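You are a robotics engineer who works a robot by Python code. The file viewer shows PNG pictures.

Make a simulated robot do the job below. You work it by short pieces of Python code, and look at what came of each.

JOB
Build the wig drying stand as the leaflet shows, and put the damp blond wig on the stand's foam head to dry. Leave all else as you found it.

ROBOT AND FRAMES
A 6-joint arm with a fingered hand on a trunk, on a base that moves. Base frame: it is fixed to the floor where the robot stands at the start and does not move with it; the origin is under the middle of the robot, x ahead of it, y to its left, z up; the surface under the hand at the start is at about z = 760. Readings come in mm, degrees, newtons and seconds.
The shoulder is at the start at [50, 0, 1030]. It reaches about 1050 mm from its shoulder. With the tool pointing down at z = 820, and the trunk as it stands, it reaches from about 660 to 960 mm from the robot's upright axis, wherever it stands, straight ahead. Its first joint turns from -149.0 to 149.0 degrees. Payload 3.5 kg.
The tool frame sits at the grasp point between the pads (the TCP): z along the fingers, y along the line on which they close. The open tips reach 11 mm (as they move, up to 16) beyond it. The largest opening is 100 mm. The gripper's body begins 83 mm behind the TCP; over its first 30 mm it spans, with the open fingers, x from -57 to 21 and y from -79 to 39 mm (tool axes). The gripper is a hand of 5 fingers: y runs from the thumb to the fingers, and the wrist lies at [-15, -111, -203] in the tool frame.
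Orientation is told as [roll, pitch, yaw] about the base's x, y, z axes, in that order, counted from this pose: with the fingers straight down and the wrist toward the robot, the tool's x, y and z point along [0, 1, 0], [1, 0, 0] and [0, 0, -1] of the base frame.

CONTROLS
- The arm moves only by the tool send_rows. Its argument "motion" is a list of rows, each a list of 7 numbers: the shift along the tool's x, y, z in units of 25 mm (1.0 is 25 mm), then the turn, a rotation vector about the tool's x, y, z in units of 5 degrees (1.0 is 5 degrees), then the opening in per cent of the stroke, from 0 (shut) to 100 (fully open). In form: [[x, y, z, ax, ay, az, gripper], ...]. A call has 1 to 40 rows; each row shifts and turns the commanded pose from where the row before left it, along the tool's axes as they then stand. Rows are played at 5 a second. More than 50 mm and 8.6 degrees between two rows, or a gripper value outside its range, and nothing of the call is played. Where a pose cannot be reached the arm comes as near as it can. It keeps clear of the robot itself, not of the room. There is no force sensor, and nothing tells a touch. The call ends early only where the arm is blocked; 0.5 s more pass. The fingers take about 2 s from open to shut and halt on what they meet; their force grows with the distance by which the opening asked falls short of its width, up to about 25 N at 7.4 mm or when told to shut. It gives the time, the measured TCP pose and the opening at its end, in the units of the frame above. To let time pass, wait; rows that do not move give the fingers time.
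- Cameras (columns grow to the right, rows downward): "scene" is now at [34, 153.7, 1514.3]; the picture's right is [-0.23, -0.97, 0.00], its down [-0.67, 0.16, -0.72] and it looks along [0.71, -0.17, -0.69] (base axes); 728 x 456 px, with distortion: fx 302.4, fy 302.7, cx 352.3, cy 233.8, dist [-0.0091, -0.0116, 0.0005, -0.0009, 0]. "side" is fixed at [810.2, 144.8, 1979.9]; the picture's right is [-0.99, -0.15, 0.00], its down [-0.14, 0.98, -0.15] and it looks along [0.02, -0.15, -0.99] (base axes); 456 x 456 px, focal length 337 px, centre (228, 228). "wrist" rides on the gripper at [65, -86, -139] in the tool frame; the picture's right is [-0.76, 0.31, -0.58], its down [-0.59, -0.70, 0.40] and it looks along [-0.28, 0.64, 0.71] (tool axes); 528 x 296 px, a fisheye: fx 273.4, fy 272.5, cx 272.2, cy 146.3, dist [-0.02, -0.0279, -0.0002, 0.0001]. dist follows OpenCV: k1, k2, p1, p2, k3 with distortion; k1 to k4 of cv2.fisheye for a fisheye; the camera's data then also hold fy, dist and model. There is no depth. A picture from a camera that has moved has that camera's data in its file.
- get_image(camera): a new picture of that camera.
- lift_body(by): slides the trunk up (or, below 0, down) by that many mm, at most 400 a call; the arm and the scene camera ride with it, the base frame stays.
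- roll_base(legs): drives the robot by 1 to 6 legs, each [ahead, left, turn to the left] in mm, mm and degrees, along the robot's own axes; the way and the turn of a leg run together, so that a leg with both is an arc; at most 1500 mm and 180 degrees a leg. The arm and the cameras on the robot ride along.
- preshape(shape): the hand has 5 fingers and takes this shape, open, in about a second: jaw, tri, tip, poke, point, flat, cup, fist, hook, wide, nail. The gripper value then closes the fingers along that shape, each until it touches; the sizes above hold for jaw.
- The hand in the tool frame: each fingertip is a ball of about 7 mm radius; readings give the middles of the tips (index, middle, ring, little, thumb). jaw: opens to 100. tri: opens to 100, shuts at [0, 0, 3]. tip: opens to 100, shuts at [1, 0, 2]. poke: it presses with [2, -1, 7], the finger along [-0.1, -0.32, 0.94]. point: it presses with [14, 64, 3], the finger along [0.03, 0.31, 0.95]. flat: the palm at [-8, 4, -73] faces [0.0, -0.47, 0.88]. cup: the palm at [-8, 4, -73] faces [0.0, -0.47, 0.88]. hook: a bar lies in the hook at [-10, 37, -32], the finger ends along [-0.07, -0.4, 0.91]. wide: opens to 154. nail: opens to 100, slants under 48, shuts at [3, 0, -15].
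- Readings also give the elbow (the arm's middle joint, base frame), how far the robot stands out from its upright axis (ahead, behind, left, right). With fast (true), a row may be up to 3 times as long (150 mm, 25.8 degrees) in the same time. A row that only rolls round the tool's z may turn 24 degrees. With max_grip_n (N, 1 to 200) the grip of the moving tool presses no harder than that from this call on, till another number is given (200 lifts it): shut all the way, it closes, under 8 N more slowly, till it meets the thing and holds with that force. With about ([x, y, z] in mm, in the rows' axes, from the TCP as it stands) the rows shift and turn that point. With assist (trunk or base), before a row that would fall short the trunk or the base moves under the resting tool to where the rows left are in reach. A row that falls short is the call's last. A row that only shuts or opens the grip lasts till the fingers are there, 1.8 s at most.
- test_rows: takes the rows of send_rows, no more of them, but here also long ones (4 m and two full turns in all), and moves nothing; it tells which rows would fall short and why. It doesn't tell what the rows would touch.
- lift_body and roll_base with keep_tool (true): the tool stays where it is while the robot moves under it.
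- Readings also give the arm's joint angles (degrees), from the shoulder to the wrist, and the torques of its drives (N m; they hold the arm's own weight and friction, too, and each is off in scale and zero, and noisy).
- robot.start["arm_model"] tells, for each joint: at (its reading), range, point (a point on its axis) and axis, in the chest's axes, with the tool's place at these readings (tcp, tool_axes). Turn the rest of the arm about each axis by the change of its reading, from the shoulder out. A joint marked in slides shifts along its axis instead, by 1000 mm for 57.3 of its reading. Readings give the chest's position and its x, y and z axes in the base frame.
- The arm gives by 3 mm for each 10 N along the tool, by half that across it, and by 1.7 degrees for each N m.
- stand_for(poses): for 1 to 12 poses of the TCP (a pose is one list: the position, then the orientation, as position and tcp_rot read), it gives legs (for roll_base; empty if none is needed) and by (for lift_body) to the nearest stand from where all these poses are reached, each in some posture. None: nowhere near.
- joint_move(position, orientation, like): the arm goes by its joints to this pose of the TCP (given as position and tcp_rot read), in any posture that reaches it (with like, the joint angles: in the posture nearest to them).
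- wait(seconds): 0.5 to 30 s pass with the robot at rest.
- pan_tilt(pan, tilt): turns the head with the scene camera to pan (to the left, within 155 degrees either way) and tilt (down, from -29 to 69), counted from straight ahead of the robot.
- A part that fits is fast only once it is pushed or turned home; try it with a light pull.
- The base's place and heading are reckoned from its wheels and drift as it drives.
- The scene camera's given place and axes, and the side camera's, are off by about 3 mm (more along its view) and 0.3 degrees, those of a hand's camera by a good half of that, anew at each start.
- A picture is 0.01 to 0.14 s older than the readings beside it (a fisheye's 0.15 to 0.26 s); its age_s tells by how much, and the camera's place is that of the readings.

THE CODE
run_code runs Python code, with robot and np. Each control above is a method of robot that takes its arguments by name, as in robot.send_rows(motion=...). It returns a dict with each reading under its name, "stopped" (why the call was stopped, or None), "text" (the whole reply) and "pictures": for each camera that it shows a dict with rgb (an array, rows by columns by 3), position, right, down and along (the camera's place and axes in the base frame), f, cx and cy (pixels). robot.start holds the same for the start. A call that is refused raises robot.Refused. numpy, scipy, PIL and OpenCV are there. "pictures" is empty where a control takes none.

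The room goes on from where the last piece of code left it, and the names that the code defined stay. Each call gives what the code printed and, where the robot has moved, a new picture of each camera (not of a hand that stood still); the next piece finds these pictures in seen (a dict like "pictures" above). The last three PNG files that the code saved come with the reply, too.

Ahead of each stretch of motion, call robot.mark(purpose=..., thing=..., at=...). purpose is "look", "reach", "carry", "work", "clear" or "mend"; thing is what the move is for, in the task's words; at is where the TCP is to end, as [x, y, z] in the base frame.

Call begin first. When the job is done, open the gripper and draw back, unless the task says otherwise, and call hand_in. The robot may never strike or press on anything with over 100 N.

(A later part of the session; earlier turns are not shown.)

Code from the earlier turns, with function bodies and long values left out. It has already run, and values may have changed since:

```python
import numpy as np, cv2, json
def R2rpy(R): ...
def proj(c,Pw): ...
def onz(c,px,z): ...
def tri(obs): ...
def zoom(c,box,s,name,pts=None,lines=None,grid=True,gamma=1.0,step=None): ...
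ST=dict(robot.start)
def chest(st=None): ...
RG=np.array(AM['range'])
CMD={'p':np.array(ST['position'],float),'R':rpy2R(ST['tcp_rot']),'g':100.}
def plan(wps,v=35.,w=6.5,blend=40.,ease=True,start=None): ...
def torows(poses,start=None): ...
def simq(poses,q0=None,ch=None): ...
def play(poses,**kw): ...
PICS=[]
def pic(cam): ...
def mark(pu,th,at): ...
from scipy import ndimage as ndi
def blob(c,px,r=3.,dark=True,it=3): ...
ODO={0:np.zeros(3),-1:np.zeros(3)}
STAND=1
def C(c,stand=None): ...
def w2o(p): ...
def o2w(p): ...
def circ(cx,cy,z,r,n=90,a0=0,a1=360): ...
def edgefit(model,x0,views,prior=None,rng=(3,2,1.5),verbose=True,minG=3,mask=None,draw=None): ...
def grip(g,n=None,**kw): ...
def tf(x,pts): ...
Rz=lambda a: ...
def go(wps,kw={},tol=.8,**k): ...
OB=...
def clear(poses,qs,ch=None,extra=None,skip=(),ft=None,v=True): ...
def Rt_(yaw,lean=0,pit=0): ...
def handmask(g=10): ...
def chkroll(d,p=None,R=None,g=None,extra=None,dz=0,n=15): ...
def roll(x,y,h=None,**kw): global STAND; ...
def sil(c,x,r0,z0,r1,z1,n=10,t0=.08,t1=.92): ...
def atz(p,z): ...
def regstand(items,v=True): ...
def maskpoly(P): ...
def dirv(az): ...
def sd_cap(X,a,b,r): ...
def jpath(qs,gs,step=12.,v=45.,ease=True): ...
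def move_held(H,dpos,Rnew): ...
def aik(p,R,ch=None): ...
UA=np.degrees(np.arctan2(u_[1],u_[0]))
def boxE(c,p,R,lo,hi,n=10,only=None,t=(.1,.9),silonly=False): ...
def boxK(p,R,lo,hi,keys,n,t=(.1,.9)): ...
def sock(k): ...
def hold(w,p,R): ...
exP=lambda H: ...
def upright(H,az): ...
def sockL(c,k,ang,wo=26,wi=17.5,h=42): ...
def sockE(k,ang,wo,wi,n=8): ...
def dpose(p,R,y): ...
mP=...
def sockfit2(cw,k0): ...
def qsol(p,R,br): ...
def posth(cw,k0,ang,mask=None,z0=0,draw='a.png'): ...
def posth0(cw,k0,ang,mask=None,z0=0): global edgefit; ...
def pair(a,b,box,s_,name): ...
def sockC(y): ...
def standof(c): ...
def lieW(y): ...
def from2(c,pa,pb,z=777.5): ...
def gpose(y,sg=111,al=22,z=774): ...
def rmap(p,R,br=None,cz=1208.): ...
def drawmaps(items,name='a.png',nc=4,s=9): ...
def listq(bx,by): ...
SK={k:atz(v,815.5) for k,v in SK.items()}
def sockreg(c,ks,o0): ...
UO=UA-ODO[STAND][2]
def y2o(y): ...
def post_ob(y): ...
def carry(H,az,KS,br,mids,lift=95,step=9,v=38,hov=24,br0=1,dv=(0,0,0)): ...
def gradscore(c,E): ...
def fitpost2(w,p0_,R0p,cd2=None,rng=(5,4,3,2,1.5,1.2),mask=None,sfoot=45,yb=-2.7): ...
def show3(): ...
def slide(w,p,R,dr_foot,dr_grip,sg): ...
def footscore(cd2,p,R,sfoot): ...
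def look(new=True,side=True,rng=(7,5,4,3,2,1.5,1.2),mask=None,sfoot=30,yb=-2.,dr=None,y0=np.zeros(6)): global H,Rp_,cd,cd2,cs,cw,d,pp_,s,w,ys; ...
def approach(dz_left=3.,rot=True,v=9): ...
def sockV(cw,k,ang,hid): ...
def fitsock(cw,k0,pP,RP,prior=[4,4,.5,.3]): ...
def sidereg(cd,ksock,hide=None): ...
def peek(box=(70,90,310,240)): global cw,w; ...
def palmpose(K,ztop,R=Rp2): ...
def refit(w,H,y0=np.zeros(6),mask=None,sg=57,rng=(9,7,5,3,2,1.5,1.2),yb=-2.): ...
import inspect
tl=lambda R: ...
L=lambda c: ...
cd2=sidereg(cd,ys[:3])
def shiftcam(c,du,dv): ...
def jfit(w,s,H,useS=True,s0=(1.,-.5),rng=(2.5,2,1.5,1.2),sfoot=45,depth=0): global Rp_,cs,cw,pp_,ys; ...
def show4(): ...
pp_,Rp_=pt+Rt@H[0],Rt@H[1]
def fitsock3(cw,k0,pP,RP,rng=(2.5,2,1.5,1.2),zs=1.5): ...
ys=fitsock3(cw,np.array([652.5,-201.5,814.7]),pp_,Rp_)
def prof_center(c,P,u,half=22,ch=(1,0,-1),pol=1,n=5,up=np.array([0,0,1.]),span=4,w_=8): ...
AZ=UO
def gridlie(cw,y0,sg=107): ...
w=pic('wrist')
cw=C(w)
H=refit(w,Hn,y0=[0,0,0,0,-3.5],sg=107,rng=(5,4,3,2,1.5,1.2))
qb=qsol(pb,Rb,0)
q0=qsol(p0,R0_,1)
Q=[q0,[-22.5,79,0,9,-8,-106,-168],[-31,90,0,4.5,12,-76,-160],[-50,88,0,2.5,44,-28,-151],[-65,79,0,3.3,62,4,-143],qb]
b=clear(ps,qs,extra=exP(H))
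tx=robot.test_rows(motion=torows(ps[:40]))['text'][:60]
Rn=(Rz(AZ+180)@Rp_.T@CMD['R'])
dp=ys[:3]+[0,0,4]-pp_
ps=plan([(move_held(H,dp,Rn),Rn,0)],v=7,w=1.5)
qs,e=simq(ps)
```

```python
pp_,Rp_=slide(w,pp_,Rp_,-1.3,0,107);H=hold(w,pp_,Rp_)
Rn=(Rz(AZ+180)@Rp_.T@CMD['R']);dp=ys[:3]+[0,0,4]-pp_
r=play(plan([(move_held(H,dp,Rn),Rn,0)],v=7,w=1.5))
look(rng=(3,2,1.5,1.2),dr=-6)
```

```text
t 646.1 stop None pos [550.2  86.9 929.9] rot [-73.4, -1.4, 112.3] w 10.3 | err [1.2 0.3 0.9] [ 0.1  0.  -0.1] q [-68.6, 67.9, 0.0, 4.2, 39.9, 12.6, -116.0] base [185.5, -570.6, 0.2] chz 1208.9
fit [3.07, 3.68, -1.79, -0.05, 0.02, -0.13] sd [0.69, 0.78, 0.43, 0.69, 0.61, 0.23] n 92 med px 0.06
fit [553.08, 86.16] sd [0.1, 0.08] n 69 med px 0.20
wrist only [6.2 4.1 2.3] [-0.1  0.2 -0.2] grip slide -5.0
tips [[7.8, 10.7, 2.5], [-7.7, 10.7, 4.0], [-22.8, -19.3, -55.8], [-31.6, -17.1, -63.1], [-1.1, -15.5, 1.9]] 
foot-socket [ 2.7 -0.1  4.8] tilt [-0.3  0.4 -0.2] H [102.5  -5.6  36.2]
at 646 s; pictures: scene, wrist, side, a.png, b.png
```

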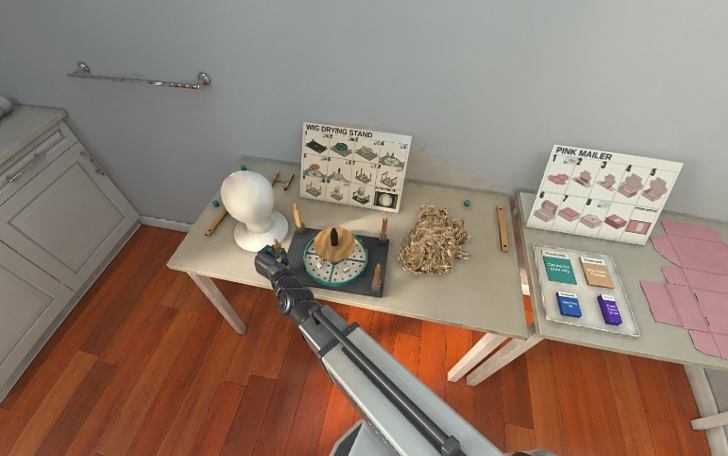

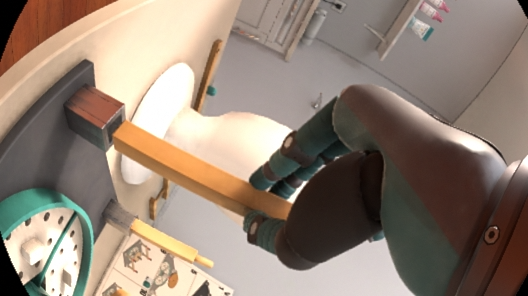

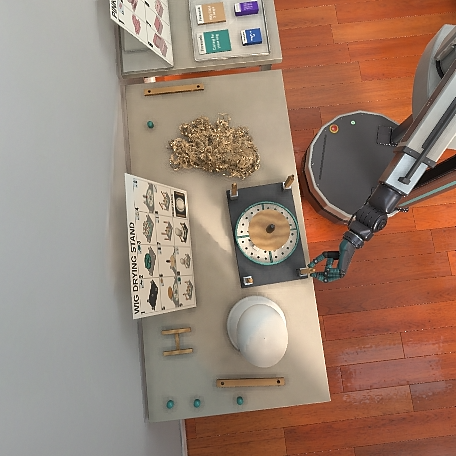

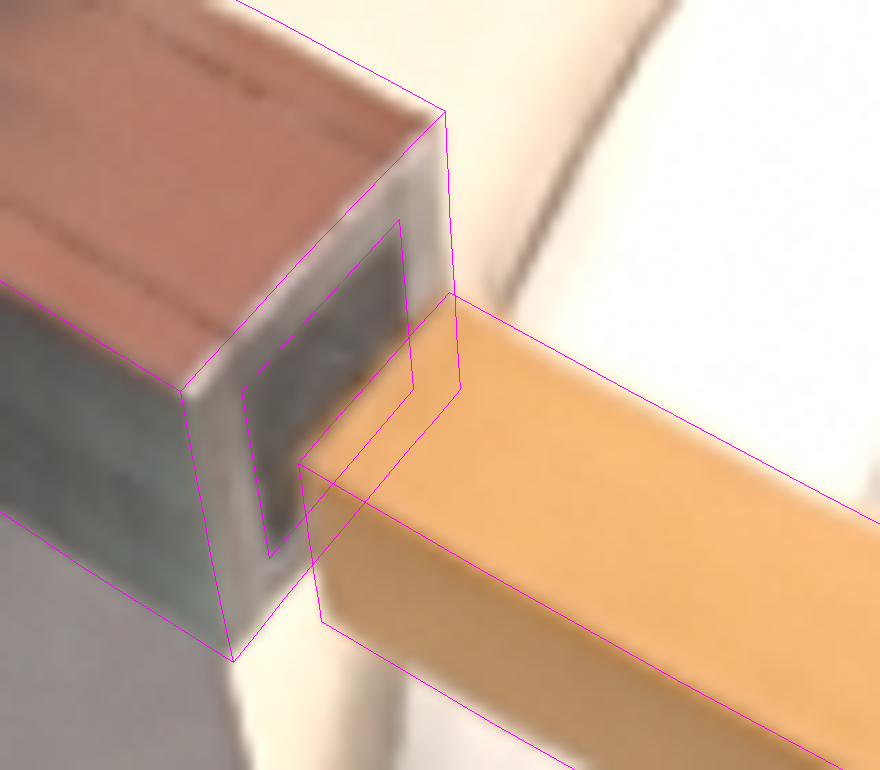

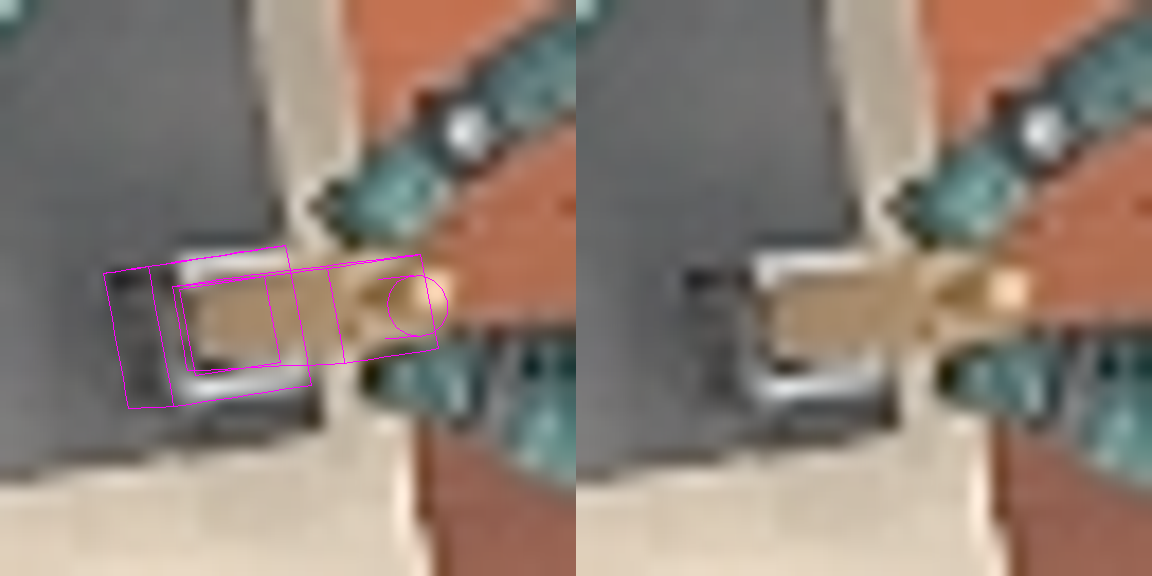

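```python
u=dirv(UO-90);v=dirv(UO)
k=ys[:3].copy()
img=cd2['rgb'].astype(float)
def prof(c,P,u,ch,half=22,sp=(-3,-1.5,0,1.5,3),along=v):
    im=c['rgb'].astype(float)@np.array(ch,float);ts=np.arange(-half,half+.01,1.)
    return ts,np.mean([ndi.map_coordinates(im,proj(c,P+along*a+ts[:,None]*u)[:,::-1].T,order=3) for a in sp],0)
ts,a=prof(cd2,k,u,(1,0,-1));ts,b=prof(cd2,k,u,(0,0,1))
print(np.c_[ts,a,b].round().astype(int)[::2].T)
ts,a=prof(cd2,k+v*4,u,(1,0,-1),sp=(-1,0,1));ts,b=prof(cd2,k+v*4,u,(0,0,1),sp=(-1,0,1))
print(np.c_[ts,a,b].round().astype(int)[::2].T)
y3=fitsock3(cw,ys[:3],pp_,Rp_,rng=(2,1.5,1.2),zs=3);print((pp_-y3[:3]).round(1))
rr=k-cw['position'];print(rr/np.linalg.norm(rr))
```

```text
[[-22 -20 -18 -16 -14 -12 -10  -8  -6  -4  -2   0   2   4   6   8  10  12  14  16  18  20  22]
 [ 16   8   2  -1  -4  -3   4  16  32  46  55  59  59  56  49  37  22   8   0  -4  -3  -2  -1]
 [ 49  49  59  41  88 175 155  79  72  92  81  70  75  79  67  63 124 185 129  47  48  71  70]]
[[-22 -20 -18 -16 -14 -12 -10  -8  -6  -4  -2   0   2   4   6   8  10  12  14  16  18  20  22]
 [ 17   8   2  -2  -4  -5   0  10  23  35  43  47  48  45  39  30  18   7   0  -3  -3  -2  -1]
 [ 58  46  62  39  74 188 171  40  37 105  98  76  80  73  62  88 148 184 140  61  44  64  68]]
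fit [556.45, 89.82, 811.92] sd [0.2, 0.24, 0.21] n 87 med px 0.12
[-0.7 -3.7  7.6]
[ 0.6  0.7 -0.5]
at 646 s; pictures: none, as the robot has not moved
```

```python
mark('work','post',CMD['p']+[0,0,-44])
p0=CMD['p'].copy();R_=CMD['R'].copy();dd=-(v*1.2+u*1.6)
r=play([(p0+dd+[0,0,z],R_,0) for z in (0,-3,-6,-10,-14,-19)])
w2=pic('wrist');print(ST['fingertips'])
pair(w,w2,(60,70,330,260),2.6,'a.png')
```

```text
t 647.8 stop None pos [547.4  88.6 910.6] rot [-73.4, -1.4, 112.3] w 10.8 | err [0.1 0.8 0.6] [ 0.1  0.  -0.1] q [-68.8, 66.0, 0.0, 4.7, 35.9, 14.2, -111.8] base [185.5, -570.6, 0.2] chz 1208.9
[[7.8, 10.7, 2.5], [-7.7, 10.7, 4.0], [-22.8, -19.3, -55.8], [-31.6, -17.1, -63.1], [-1.1, -15.5, 1.9]]
at 648 s; pictures: scene, wrist, side, a.png
```

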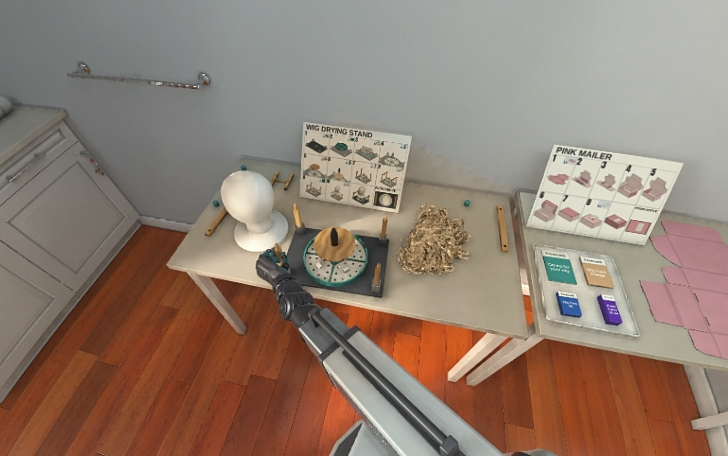

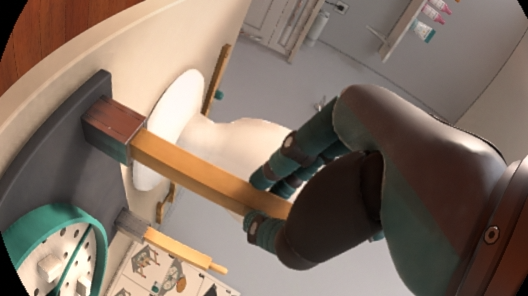

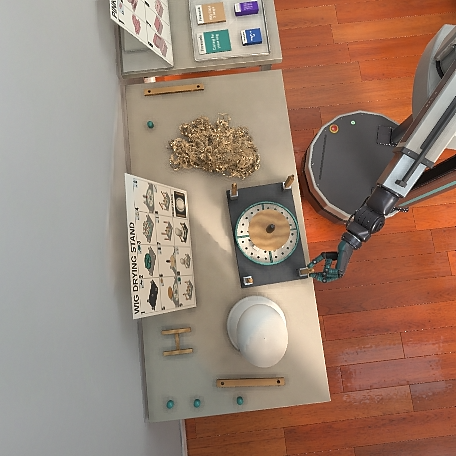

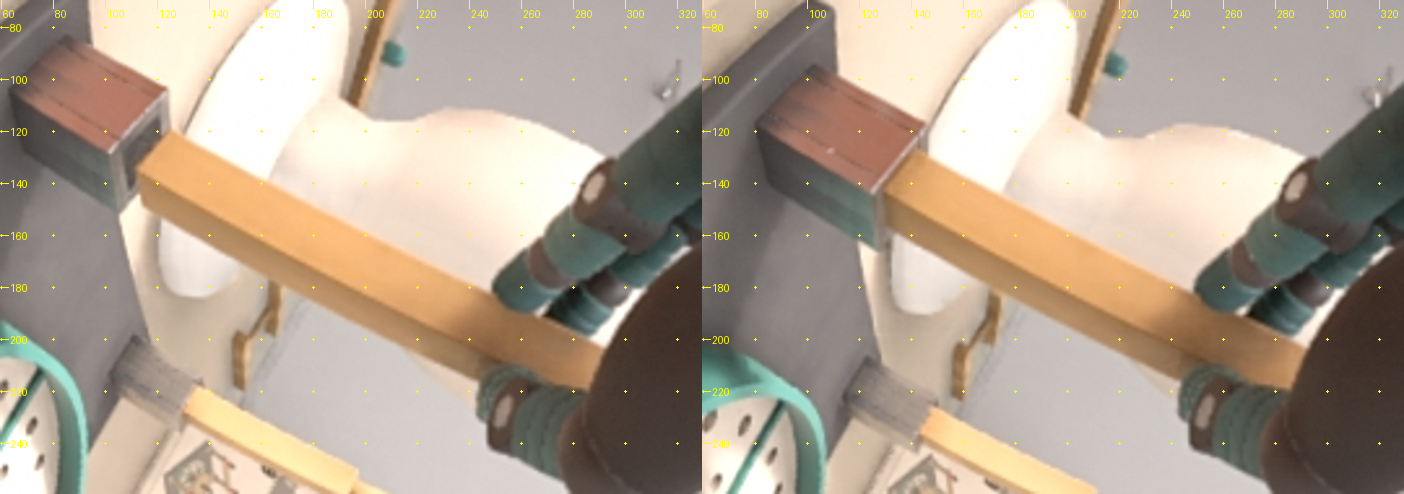

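```python
r=go([(CMD['p']+[0,0,-27],CMD['R'],0)],v=9)
w3=pic('wrist')
mark('clear','post',CMD['p']-dirv(UO)*30+[0,0,70])
r=grip(40)
w=pic('wrist');pair(w3,w,(90,90,400,280),2.2,'a.png')
```

```text
t 649.1 stop None pos [548.1  87.7 883.9] rot [-73.4, -1.4, 112.3] w 10.7 | err [ 0.8 -0.1  0.9] [ 0.1  0.  -0.1] q [-68.8, 63.6, 0.0, 5.3, 31.0, 16.2, -106.7] base [185.5, -570.6, 0.2] chz 1209.0
t 650.8 stop None pos [548.2  87.6 883.8] rot [-73.4, -1.4, 112.3] w 39.3 | err [ 0.9 -0.2  0.8] [ 0.1  0.  -0.1] q [-68.8, 63.7, 0.0, 5.3, 30.9, 16.1, -106.7] base [185.5, -570.6, 0.2] chz 1208.9
tips [[8.7, 27.1, 3.9], [-8.1, 27.2, 4.0], [-24.2, -17.5, -41.8], [-32.8, -15.3, -49.8], [-0.2, -28.6, 2.7]]
at 651 s; pictures: scene, wrist, side, a.png
```

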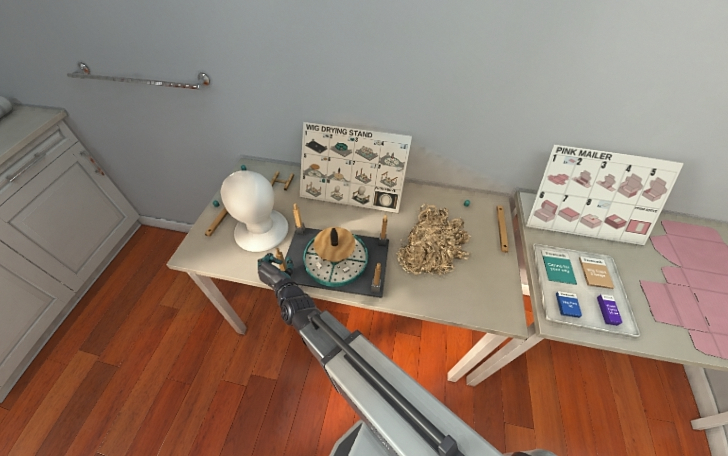

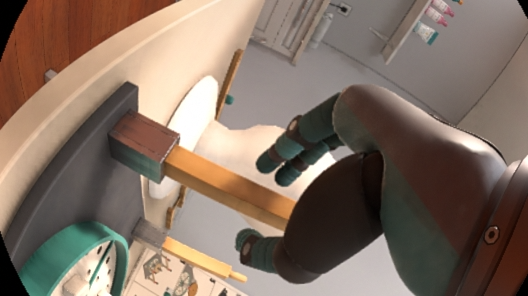

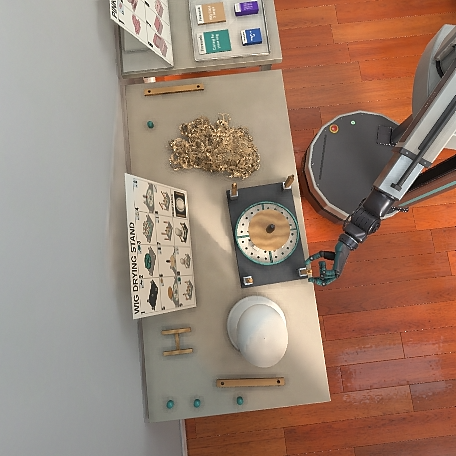

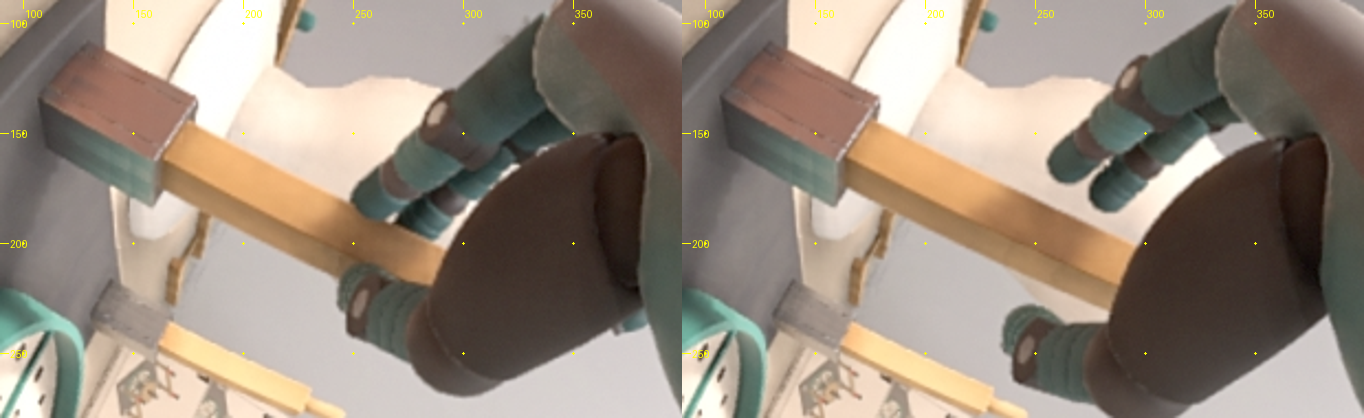

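```python
kw_=o2w(np.array([[554.,88.,814.7]]))[0];print(kw_)
OB['postNL']=(lambda a,b:(lambda X:sd_cap(X,a,b,11)))(atz(kw_,780),atz(kw_,918))
s=pic('scene');d=pic('side');cs=C(s);cd=C(d)
hB=[w2o(np.array([1028,-568,773.3])),w2o(np.array([1215,-520,773.3]))];print(hB)
zoom(cs,(480,195,525,260),14,'a.png',pts=np.array(hB),gamma=.8)
zoom(cd,(135,75,215,105),13,'b.png',pts=np.array(hB),gamma=.8)
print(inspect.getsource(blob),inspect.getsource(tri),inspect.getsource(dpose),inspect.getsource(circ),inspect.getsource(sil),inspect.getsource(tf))
```

```text
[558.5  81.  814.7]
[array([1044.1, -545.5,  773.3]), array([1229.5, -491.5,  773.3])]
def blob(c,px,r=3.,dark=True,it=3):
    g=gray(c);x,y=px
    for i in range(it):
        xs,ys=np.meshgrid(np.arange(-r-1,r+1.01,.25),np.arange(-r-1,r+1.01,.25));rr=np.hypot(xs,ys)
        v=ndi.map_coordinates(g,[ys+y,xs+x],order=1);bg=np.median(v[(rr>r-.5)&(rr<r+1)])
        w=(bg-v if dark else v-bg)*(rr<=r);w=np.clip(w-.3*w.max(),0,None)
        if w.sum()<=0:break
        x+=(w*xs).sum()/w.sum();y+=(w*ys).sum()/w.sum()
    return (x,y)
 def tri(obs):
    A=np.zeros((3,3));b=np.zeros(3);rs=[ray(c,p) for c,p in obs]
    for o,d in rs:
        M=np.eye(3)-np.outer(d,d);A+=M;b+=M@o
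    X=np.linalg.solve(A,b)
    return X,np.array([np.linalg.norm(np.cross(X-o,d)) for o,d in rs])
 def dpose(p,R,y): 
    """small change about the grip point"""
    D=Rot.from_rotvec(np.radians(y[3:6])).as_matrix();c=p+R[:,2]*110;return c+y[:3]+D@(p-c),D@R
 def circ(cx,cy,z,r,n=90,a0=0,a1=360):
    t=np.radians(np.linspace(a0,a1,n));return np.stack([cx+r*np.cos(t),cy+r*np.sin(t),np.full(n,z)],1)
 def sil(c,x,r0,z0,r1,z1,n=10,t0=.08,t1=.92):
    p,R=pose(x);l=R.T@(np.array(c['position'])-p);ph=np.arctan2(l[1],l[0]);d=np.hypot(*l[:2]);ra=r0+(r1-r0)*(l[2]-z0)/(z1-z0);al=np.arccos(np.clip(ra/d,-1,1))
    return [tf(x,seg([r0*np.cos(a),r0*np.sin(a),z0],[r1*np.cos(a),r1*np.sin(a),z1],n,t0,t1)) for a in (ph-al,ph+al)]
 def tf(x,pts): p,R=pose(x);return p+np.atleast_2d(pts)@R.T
at 651 s; pictures: a.png, b.png
```

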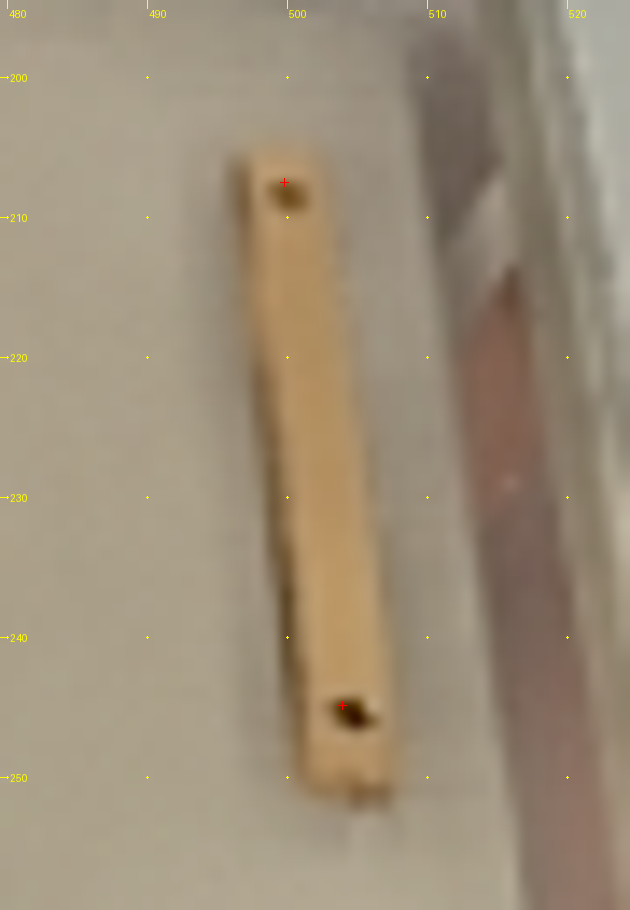

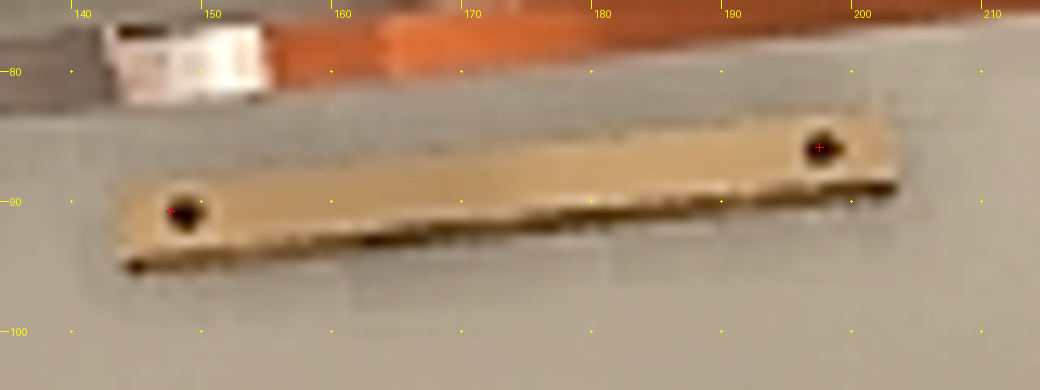

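```python
hs=[onz(cs,blob(cs,(504.5,245.4),2.5),772.5),onz(cs,blob(cs,(500,208.4),2.2),772.5)]
hd=[onz(cd,blob(cd,(197.8,86),2.2),772.5),onz(cd,blob(cd,(148.8,91),2.2),772.5)]
print(hs,hd,np.linalg.norm(hs[1]-hs[0]),np.linalg.norm(hd[1]-hd[0]))
hB=(np.array(hs)+np.array(hd))/2;cB=hB.mean(0);hdg=np.degrees(np.arctan2(*(hB[1]-hB[0])[1::-1]));print(cB,hdg)
RBW=o2w(hB);print(RBW)
cT=(sock('FR')[:2]+sock('NR')[:2])/2;print(cT,sock('FR'),sock('NR'))
c0,Rc0=chest();print(c0,Rc0,RG)
for dx,dy in((120,0),(130,40),(140,80)):
    ch=(c0+[dx,dy,0],Rc0)
    for yw in (-90,90):
        print(dx,dy,yw)
        for nm,p,R in (('hov',atz(cB,840),Rt_(hdg+yw)),('pick',atz(cB,771),Rt_(hdg+yw)),('pl+',atz(cT,975),Rt_(UO+yw)),('pl',atz(cT,910),Rt_(UO+yw))):
            print('   ',nm,[(np.round(q[[0,1,3,4,5,6]]).tolist(),round(m)) for q,m in aik(p,R,ch)])
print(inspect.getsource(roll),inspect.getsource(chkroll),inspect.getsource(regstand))
```

```text
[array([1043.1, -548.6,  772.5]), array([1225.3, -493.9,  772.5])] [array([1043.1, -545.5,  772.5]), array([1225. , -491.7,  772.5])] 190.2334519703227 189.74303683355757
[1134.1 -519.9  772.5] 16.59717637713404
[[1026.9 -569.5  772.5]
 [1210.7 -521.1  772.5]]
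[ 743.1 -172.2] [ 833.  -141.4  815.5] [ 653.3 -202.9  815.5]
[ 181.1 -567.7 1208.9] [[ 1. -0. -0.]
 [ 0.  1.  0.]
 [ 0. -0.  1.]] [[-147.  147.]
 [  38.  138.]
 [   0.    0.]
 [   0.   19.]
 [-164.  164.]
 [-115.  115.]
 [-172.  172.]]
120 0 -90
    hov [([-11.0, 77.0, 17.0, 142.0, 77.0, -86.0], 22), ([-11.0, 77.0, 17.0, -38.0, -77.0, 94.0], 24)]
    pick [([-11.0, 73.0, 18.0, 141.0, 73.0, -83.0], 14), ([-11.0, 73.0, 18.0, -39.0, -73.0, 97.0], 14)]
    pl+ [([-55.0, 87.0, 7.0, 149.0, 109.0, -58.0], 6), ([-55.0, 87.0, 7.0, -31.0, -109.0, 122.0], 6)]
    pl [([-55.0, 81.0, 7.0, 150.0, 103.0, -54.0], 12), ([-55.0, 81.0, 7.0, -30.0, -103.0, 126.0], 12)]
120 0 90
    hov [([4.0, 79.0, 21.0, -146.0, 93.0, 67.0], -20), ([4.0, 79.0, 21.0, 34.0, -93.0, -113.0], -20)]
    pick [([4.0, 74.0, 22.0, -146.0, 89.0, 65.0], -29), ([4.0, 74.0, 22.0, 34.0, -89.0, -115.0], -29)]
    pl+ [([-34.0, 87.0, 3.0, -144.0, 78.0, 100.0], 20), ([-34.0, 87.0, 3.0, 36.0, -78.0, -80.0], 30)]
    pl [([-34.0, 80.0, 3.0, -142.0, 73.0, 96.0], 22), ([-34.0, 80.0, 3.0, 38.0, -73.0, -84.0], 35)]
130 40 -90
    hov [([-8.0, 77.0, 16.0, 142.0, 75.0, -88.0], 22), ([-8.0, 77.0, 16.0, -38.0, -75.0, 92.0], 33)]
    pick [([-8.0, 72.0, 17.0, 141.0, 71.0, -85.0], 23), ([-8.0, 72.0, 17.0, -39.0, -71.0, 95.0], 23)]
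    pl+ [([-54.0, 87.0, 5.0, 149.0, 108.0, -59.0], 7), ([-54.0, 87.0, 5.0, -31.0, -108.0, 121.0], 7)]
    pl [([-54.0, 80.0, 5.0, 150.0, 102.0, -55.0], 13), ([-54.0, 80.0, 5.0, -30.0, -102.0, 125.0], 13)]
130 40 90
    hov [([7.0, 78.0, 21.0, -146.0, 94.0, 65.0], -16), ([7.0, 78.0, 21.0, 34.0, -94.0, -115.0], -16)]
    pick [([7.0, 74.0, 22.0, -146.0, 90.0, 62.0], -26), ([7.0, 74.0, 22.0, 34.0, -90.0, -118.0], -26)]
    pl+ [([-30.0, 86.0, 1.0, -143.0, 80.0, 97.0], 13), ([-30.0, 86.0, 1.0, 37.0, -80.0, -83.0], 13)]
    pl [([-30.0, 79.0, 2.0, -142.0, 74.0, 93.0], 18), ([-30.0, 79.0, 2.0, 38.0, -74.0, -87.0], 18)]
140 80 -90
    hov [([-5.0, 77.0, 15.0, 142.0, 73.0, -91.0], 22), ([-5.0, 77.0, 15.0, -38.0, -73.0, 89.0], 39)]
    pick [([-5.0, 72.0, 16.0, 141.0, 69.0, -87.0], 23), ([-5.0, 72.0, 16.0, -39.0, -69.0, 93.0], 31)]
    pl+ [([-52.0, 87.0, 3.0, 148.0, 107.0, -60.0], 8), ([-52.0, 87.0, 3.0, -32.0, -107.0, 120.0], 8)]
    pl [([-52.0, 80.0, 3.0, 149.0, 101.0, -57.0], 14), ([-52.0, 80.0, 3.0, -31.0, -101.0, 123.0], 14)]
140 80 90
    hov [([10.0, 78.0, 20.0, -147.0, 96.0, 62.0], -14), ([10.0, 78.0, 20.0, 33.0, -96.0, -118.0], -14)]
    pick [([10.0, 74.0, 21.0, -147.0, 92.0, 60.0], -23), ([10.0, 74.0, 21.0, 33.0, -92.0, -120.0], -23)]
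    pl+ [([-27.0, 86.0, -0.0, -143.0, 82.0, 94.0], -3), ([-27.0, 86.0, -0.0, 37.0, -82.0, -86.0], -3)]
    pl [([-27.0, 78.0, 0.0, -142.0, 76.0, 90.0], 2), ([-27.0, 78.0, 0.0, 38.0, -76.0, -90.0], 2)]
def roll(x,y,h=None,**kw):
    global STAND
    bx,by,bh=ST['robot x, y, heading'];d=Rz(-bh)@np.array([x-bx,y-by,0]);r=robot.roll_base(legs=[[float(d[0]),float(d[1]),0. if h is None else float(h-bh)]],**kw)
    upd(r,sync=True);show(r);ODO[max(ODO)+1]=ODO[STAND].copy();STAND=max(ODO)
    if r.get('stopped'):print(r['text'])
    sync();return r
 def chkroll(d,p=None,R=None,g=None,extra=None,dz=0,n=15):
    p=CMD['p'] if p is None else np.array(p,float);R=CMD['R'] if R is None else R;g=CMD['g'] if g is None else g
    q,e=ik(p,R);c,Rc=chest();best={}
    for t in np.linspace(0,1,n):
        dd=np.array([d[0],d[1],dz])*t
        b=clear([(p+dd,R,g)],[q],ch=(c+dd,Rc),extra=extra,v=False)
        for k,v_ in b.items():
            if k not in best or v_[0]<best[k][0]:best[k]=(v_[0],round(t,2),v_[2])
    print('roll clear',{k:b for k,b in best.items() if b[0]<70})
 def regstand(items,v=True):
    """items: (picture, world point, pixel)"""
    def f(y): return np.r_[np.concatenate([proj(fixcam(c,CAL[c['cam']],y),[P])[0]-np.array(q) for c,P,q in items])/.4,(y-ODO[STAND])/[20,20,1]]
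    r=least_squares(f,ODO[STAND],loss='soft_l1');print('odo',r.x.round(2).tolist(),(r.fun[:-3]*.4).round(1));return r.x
at 651 s; pictures: none, as the robot has not moved
```

```python
OB['railB']=(lambda a,b:(lambda X:sd_cap(X,a,b,13)))(atz(RBW[0],761),atz(RBW[1],761))
p0,R0_=CMD['p'].copy(),CMD['R'].copy();q0=qsol(p0,R0_,0)
Rg=Rt_(hdg-90);ph=atz(cB,838)-[122,0,0]
Q=[q0,qsol(p0-v*20+[0,0,20],R0_,0),[-68,73,0,4.2,45,14,-116],[-52,84,0,4,85,42,-110],[-28,84,0,11,125,70,-94],qsol(ph,Rg,0)]
print([np.round(q) for q in Q])
ps,qs=jpath(Q,[40]*len(Q),step=11,v=48);b=clear(ps,qs)
tx=robot.test_rows(motion=torows(ps[:40]))['text'][:60];print(len(ps),tx)
for (p,R,g),q in zip(ps,qs):print(p.round(),R2rpy(R).round(),np.round(q))
chkroll([125,0],ph,Rg,40)
```

```text
[array([ -69.,   64.,    0.,    5.,   31.,   16., -107.]), array([ -71.,   65.,    0.,    4.,   39.,   16., -114.]), array([ -68.,   73.,    0.,    4.,   45.,   14., -116.]), array([ -52,   84,    0,    4,   85,   42, -110]), array([-28,  84,   0,  11, 125,  70, -94]), array([-11.,  77.,   0.,  17., 142.,  77., -86.])]
clear {'postNL': (11, 0, 11)}
23 every row is in reach
fingertips at the last pose, as now be
[534.  83. 892.] [-73.  -1. 113.] [ -70.   64.    0.    5.   35.   16. -111.]
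[530.  84. 910.] [-73.  -2. 112.] [ -71.   65.    0.    4.   40.   16. -115.]
[547.  96. 956.] [-74.  -5. 111.] [ -69.   70.    0.    4.   43.   15. -116.]
[571.  99. 999.] [-74. -10. 109.] [ -68.   73.    0.    4.   45.   14. -116.]
[ 598.   92. 1030.] [-73. -15. 105.] [ -66.   76.    0.    4.   50.   15. -116.]
[ 633.   76. 1062.] [-71. -22.  98.] [ -64.   78.    0.    4.   55.   19. -115.]
[ 672.   49. 1090.] [-68. -29.  89.] [ -62.   80.    0.    4.   62.   23. -114.]
[ 711.   14. 1110.] [-63. -36.  78.] [ -59.   82.    0.    4.   68.   29. -113.]
[ 747.  -28. 1119.] [-55. -41.  64.] [ -56.   83.    0.    4.   75.   34. -112.]
[ 777.  -73. 1117.] [-46. -44.  50.] [ -54.   84.    0.    4.   82.   40. -111.]
[ 802. -116. 1105.] [-36. -44.  35.] [ -51.   84.    0.    4.   88.   44. -109.]
[ 828. -157. 1088.] [-27. -43.  20.] [ -48.   84.    0.    5.   94.   48. -107.]
[ 855. -196. 1068.] [-18. -40.   6.] [ -44.   84.    0.    5.  100.   53. -105.]
[ 881. -234. 1047.] [-11. -35.  -8.] [ -41.   84.    0.    7.  106.   58. -103.]
[ 906. -270. 1026.] [ -5. -30. -21.] [ -37.   84.    0.    8.  112.   62. -100.]
[ 928. -304. 1006.] [ -1. -25. -31.] [-33.  84.   0.   9. 118.  66. -97.]
[ 949. -336.  989.] [  1. -20. -40.] [-30.  84.   0.  10. 123.  69. -95.]
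[ 967. -368.  973.] [  3. -16. -47.] [-26.  84.   0.  12. 127.  71. -93.]
[ 982. -401.  949.] [  4. -11. -54.] [-23.  83.   0.  13. 131.  73. -91.]
[ 994. -436.  918.] [  3.  -7. -60.] [-19.  82.   0.  14. 135.  75. -90.]
[1003. -473.  883.] [  2.  -4. -66.] [-16.  80.   0.  15. 138.  76. -88.]
[1009. -503.  854.] [  1.  -1. -71.] [-13.  78.   0.  16. 141.  77. -87.]
[1012. -520.  838.] [  0.  -0. -73.] [-11.  77.   0.  17. 142.  77. -86.]
roll clear {'table': (66, np.float64(0.0), 11), 'table2': (56, np.float64(1.0), 12), 'railB': (54, np.float64(0.14), 12)}
at 651 s; pictures: scene, wrist, side
```

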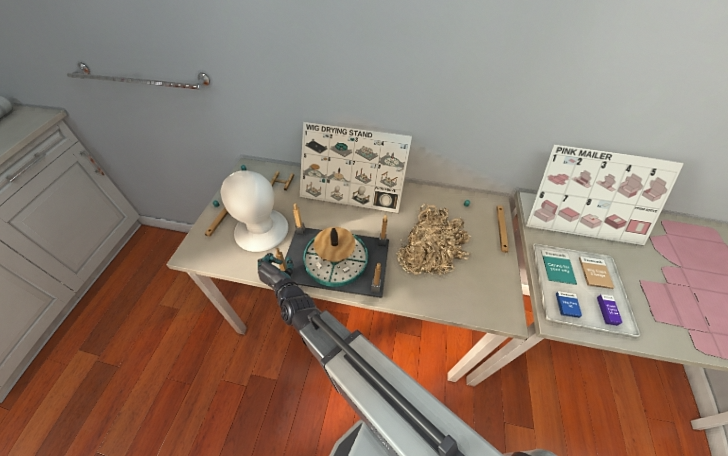

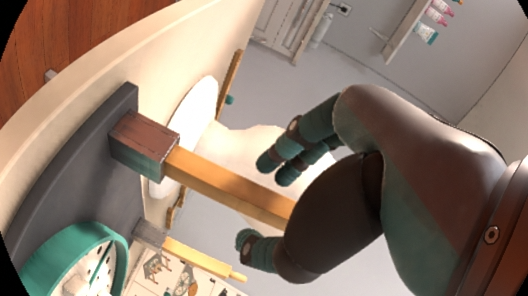

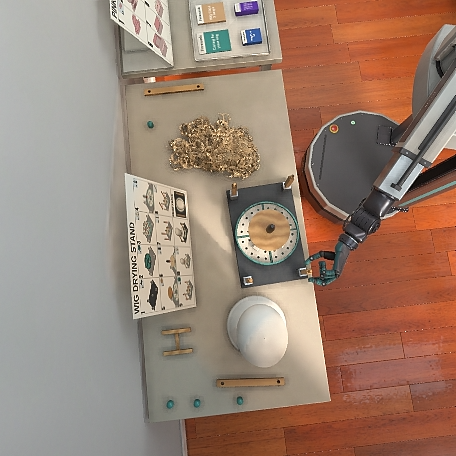

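```python
Q=[q0,qsol(p0-v*20+[0,0,20],R0_,0),[-68,73,0,4.0,45,14,-116],[-52,80,0,4,85,42,-110],[-28,81,0,11,125,69,-94],qsol(ph,Rg,0)]
ps,qs=jpath(Q,[40]*len(Q),step=11,v=48);b=clear(ps,qs)
tx=robot.test_rows(motion=torows(ps[:40]))['text'][:60];print(len(ps),tx)
if 'every row' in tx and len(b)and min(v_[0] for k,v_ in b.items() if k!='postNL')>35:
    mark('reach','rail',atz(cB,771))
    r=play(ps,fast=True)
    bx,by,bh=ST['robot x, y, heading'];r=roll(bx+118,by)
    w=pic('wrist');s=pic('scene');d=pic('side')
```

```text
clear {'postNL': (10, 0, 11)}
23 every row is in reach
fingertips at the last pose, as now be
t 656.5 stop None pos [1010.3 -519.6  840.1] rot [-0.2, 0.0, -73.3] w 39.4 | err [-1.8  0.2  2.5] [-0.1  0.2  0.1] q [-11.4, 77.5, 0.0, 16.4, 142.1, 77.2, -86.4] base [185.5, -570.6, 0.2] chz 1209.2
t 657.8 stop None pos [1126.8 -516.9  840.8] rot [-0.1, 0.0, -73.1] w 39.4 | err [0. 0. 0.] [0. 0. 0.] q [-11.4, 77.5, 0.0, 16.4, 142.1, 77.2, -86.4] base [302.9, -569.4, 0.7] chz 1208.6
cmd [1127.  -516.3  839.4] [ -0.2  -0.  -73.2] shift [ 0.2  0.6 -1.4] meas-cmd [-0.2 -0.6  1.4] [ 0.  -0.1  0.1]
at 658 s; pictures: scene, wrist, side
```

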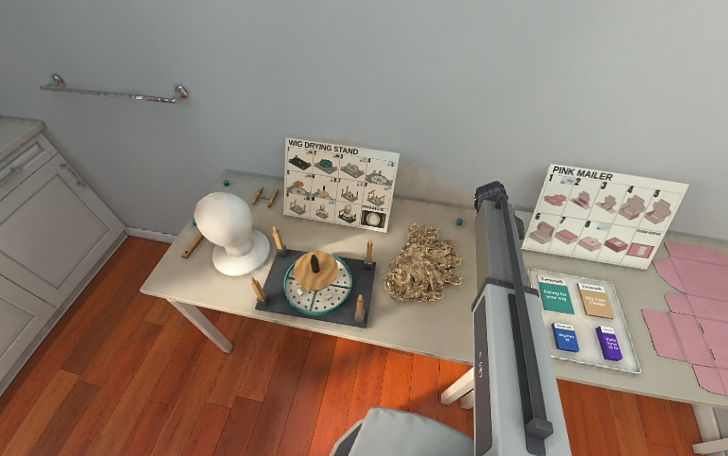

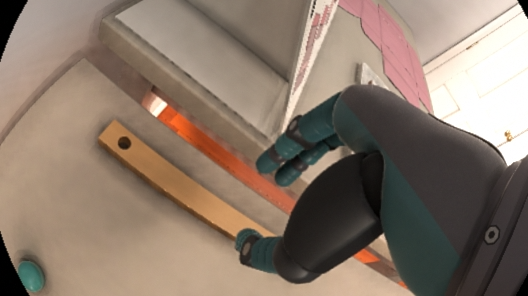

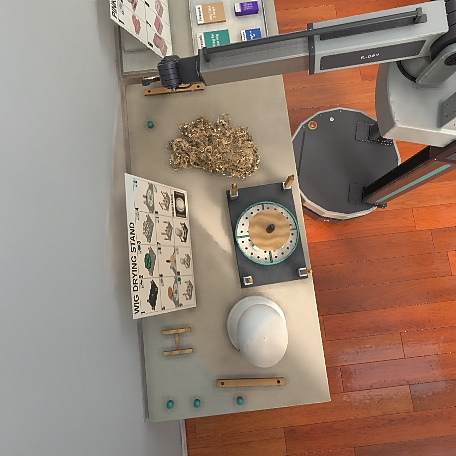

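```python
cw=C(w);cs=C(s);cd=C(d)
RW,RT,RL,RH,HR=25.,12.,114.,95.,5.2
def railL(c,p,R):
    return [e for k,e in boxE(c,p,R,[-RL,-RW/2,-RT],[RL,RW/2,0],t=(0,1),n=20)]+[p+circ(sx*RH,0,0,HR,24)@R.T for sx in(-1,1)]
hfar=onz(cw,blob(cw,(124,143),7),773.3);print(hfar,hB[1])
cB2=hfar-dirv(hdg+.3)*95
def Mr(y):
    p=np.array([y[0],y[1],761.5+y[4]]);R=Rz(y[2])
    E=boxK(p,R,[-y[5],-y[3]/2,-y[4]],[y[5],y[3]/2,0],keysR,[60,8,4],(.03,.97) )
    return [[(e,0) for e in E]+[(p+circ(RH,0,0,y[6],20,0,342)@R.T,0)]]
keysR=[k for k,e in boxE(cw,cB2,Rz(hdg),[-RL,-RW/2,-RT],[RL,RW/2,0])]
mO=handmask(w) if False else mP|maskpoly(cw,[(230,225),(290,225),(290,296),(230,296)]) if False else None
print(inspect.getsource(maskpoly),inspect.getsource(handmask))
zoom(cw,(80,100,300,260),5,'a.png',lines=railL(cw,cB2,Rz(hdg+.3)),grid=True)
zoom(cw,(5,245,65,296),14,'b.png',grid=True)
zoom(cs,(240,215,390,335),7,'c.png',pts=np.array([atz(sock(k),927) for k in SK]+[atz(sock(k),815) for k in SK]),grid=True)
```

```text
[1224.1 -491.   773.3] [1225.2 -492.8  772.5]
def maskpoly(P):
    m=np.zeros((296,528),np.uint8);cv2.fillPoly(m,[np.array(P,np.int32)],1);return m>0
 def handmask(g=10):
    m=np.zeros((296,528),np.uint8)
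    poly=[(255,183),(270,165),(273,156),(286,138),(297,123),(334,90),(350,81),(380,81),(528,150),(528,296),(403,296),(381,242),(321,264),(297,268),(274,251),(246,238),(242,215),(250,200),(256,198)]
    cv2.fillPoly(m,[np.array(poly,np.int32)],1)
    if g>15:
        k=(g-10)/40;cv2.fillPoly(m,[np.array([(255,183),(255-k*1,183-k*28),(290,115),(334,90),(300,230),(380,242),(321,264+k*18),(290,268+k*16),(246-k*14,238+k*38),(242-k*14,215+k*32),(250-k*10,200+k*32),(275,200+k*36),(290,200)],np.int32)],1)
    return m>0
at 658 s; pictures: a.png, b.png, c.png
```

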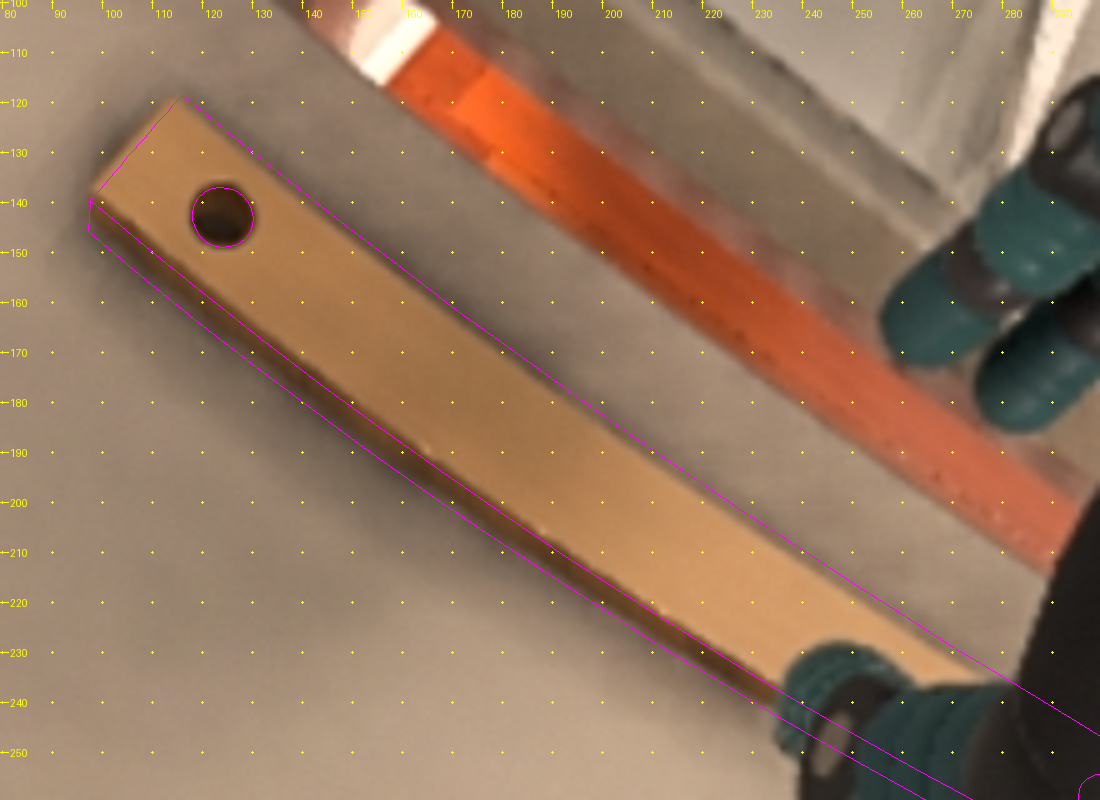

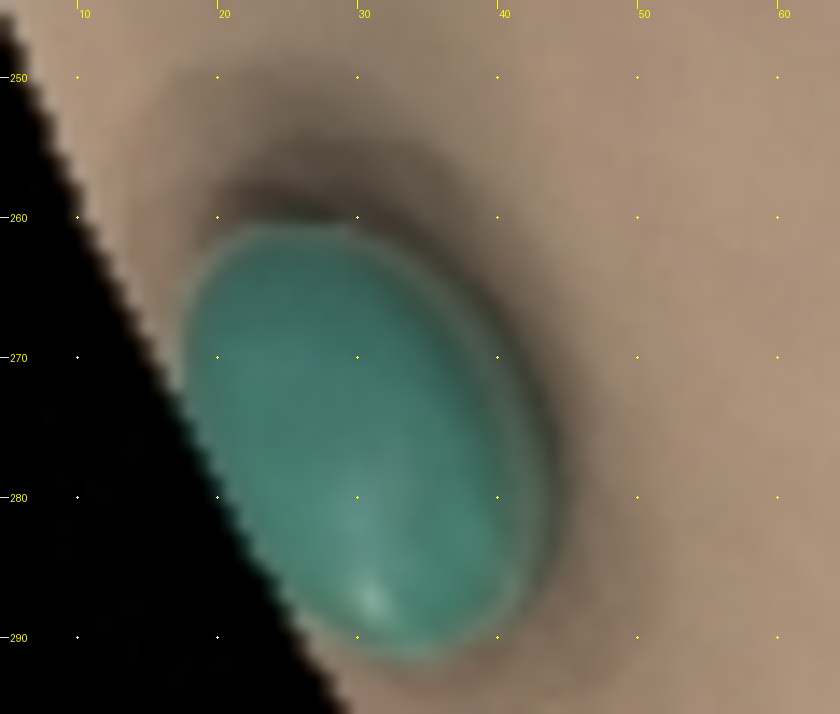

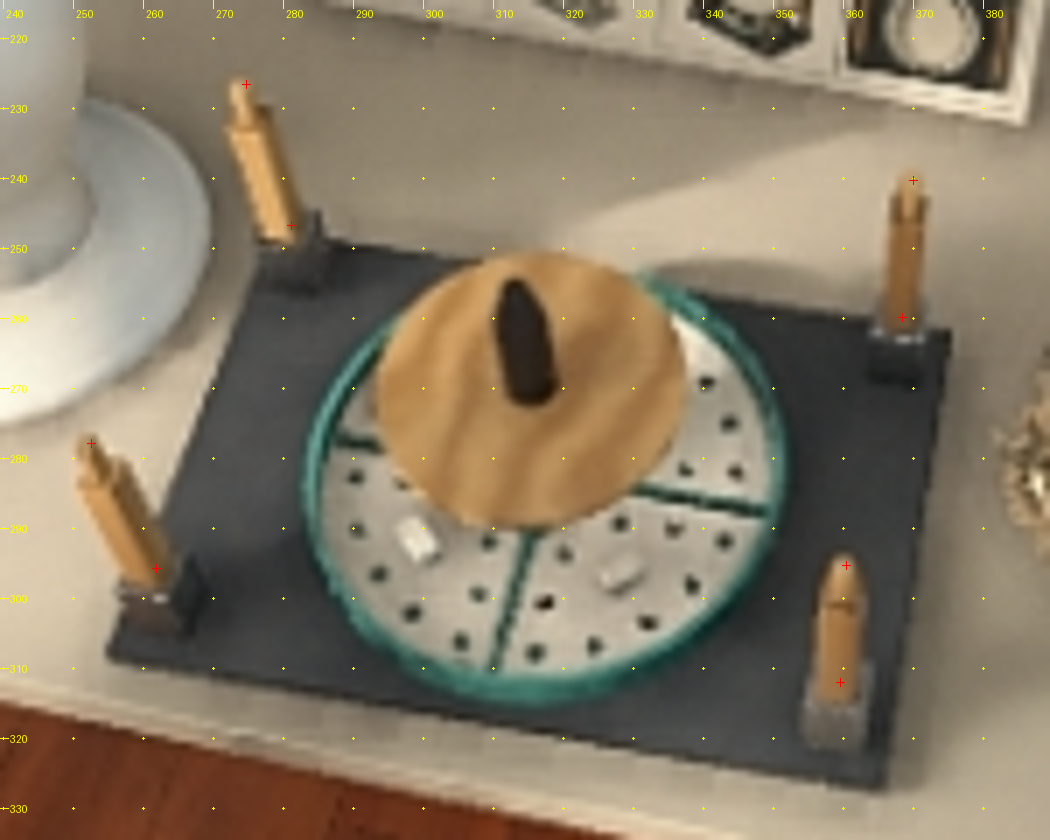

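```python
mO=handmask(45)|mP|maskpoly([(230,224),(262,224),(290,236),(528,236),(528,296),(230,296)])
yr=edgefit(Mr,[cB2[0],cB2[1],hdg+.3,25,12,114,5.3],[cw],prior=[3,3,2,2,2,3,1],rng=(2.5,2,1.5,1.2),mask=[mO],minG=2)
ODO[STAND]=regstand([(s,atz(SK['FL'],927),(273.7,226.7)),(s,atz(SK['FR'],927),(369.4,240.2)),(s,atz(SK['NR'],927),(359.9,295.0)),(s,atz(SK['NL'],927),(252.2,277.8))]);print(ODO[STAND-1])
UO=UA-ODO[STAND][2];print(UO)
PICS['railB_hover']=w
```

```text
fit [1133.04, -517.72, 16.47, 22.04, 12.47, 114.85, 5.57] sd [0.1, 0.08, 0.04, 0.08, 0.2, 0.13, 0.06] n 136 med px 0.09
odo [2.26, -13.41, -2.02] [ 0.3 -0.1 -0.  -0.1  0.   0.  -0.2  0.2]
[  1.6 -11.7  -1.8]
19.04294322000137
Traceback (most recent call last):
  File "code315", line 5, in <module>
    PICS['railB_hover']=w
    ~~~~^^^^^^^^^^^^^^^
TypeError: list indices must be integers or slices, not str
at 658 s; pictures: none, as the robot has not moved
```

```python
RW,RT,RL,HR=22.,12.,115.,5.5
cB=np.array([yr[0],yr[1],773.5]);hdg=yr[2];Rg=Rt_(hdg-90);pg=atz(cB,770.5)
mark('reach','rail',pg)
r=go([(pg+[0,0,25],Rg,36),(pg,Rg,34)],v=22)
print(ST['position'][2],ST['fingertips'])
```

```text
t 659.4 stop None pos [1133.  -517.   771.7] rot [0.0, 0.1, -73.5] w 34.2 | err [-0.   0.7  1.2] [0.1 0.  0. ] q [-11.2, 72.8, 0.0, 17.8, 141.5, 73.5, -83.2] base [302.9, -569.4, 0.7] chz 1208.8
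771.7 [[8.5, 24.0, 3.9], [-9.3, 24.6, 4.1], [-24.2, -17.0, -40.3], [-32.8, -15.4, -49.5], [0.6, -24.5, 2.6]]
at 659 s; pictures: scene, wrist, side
```

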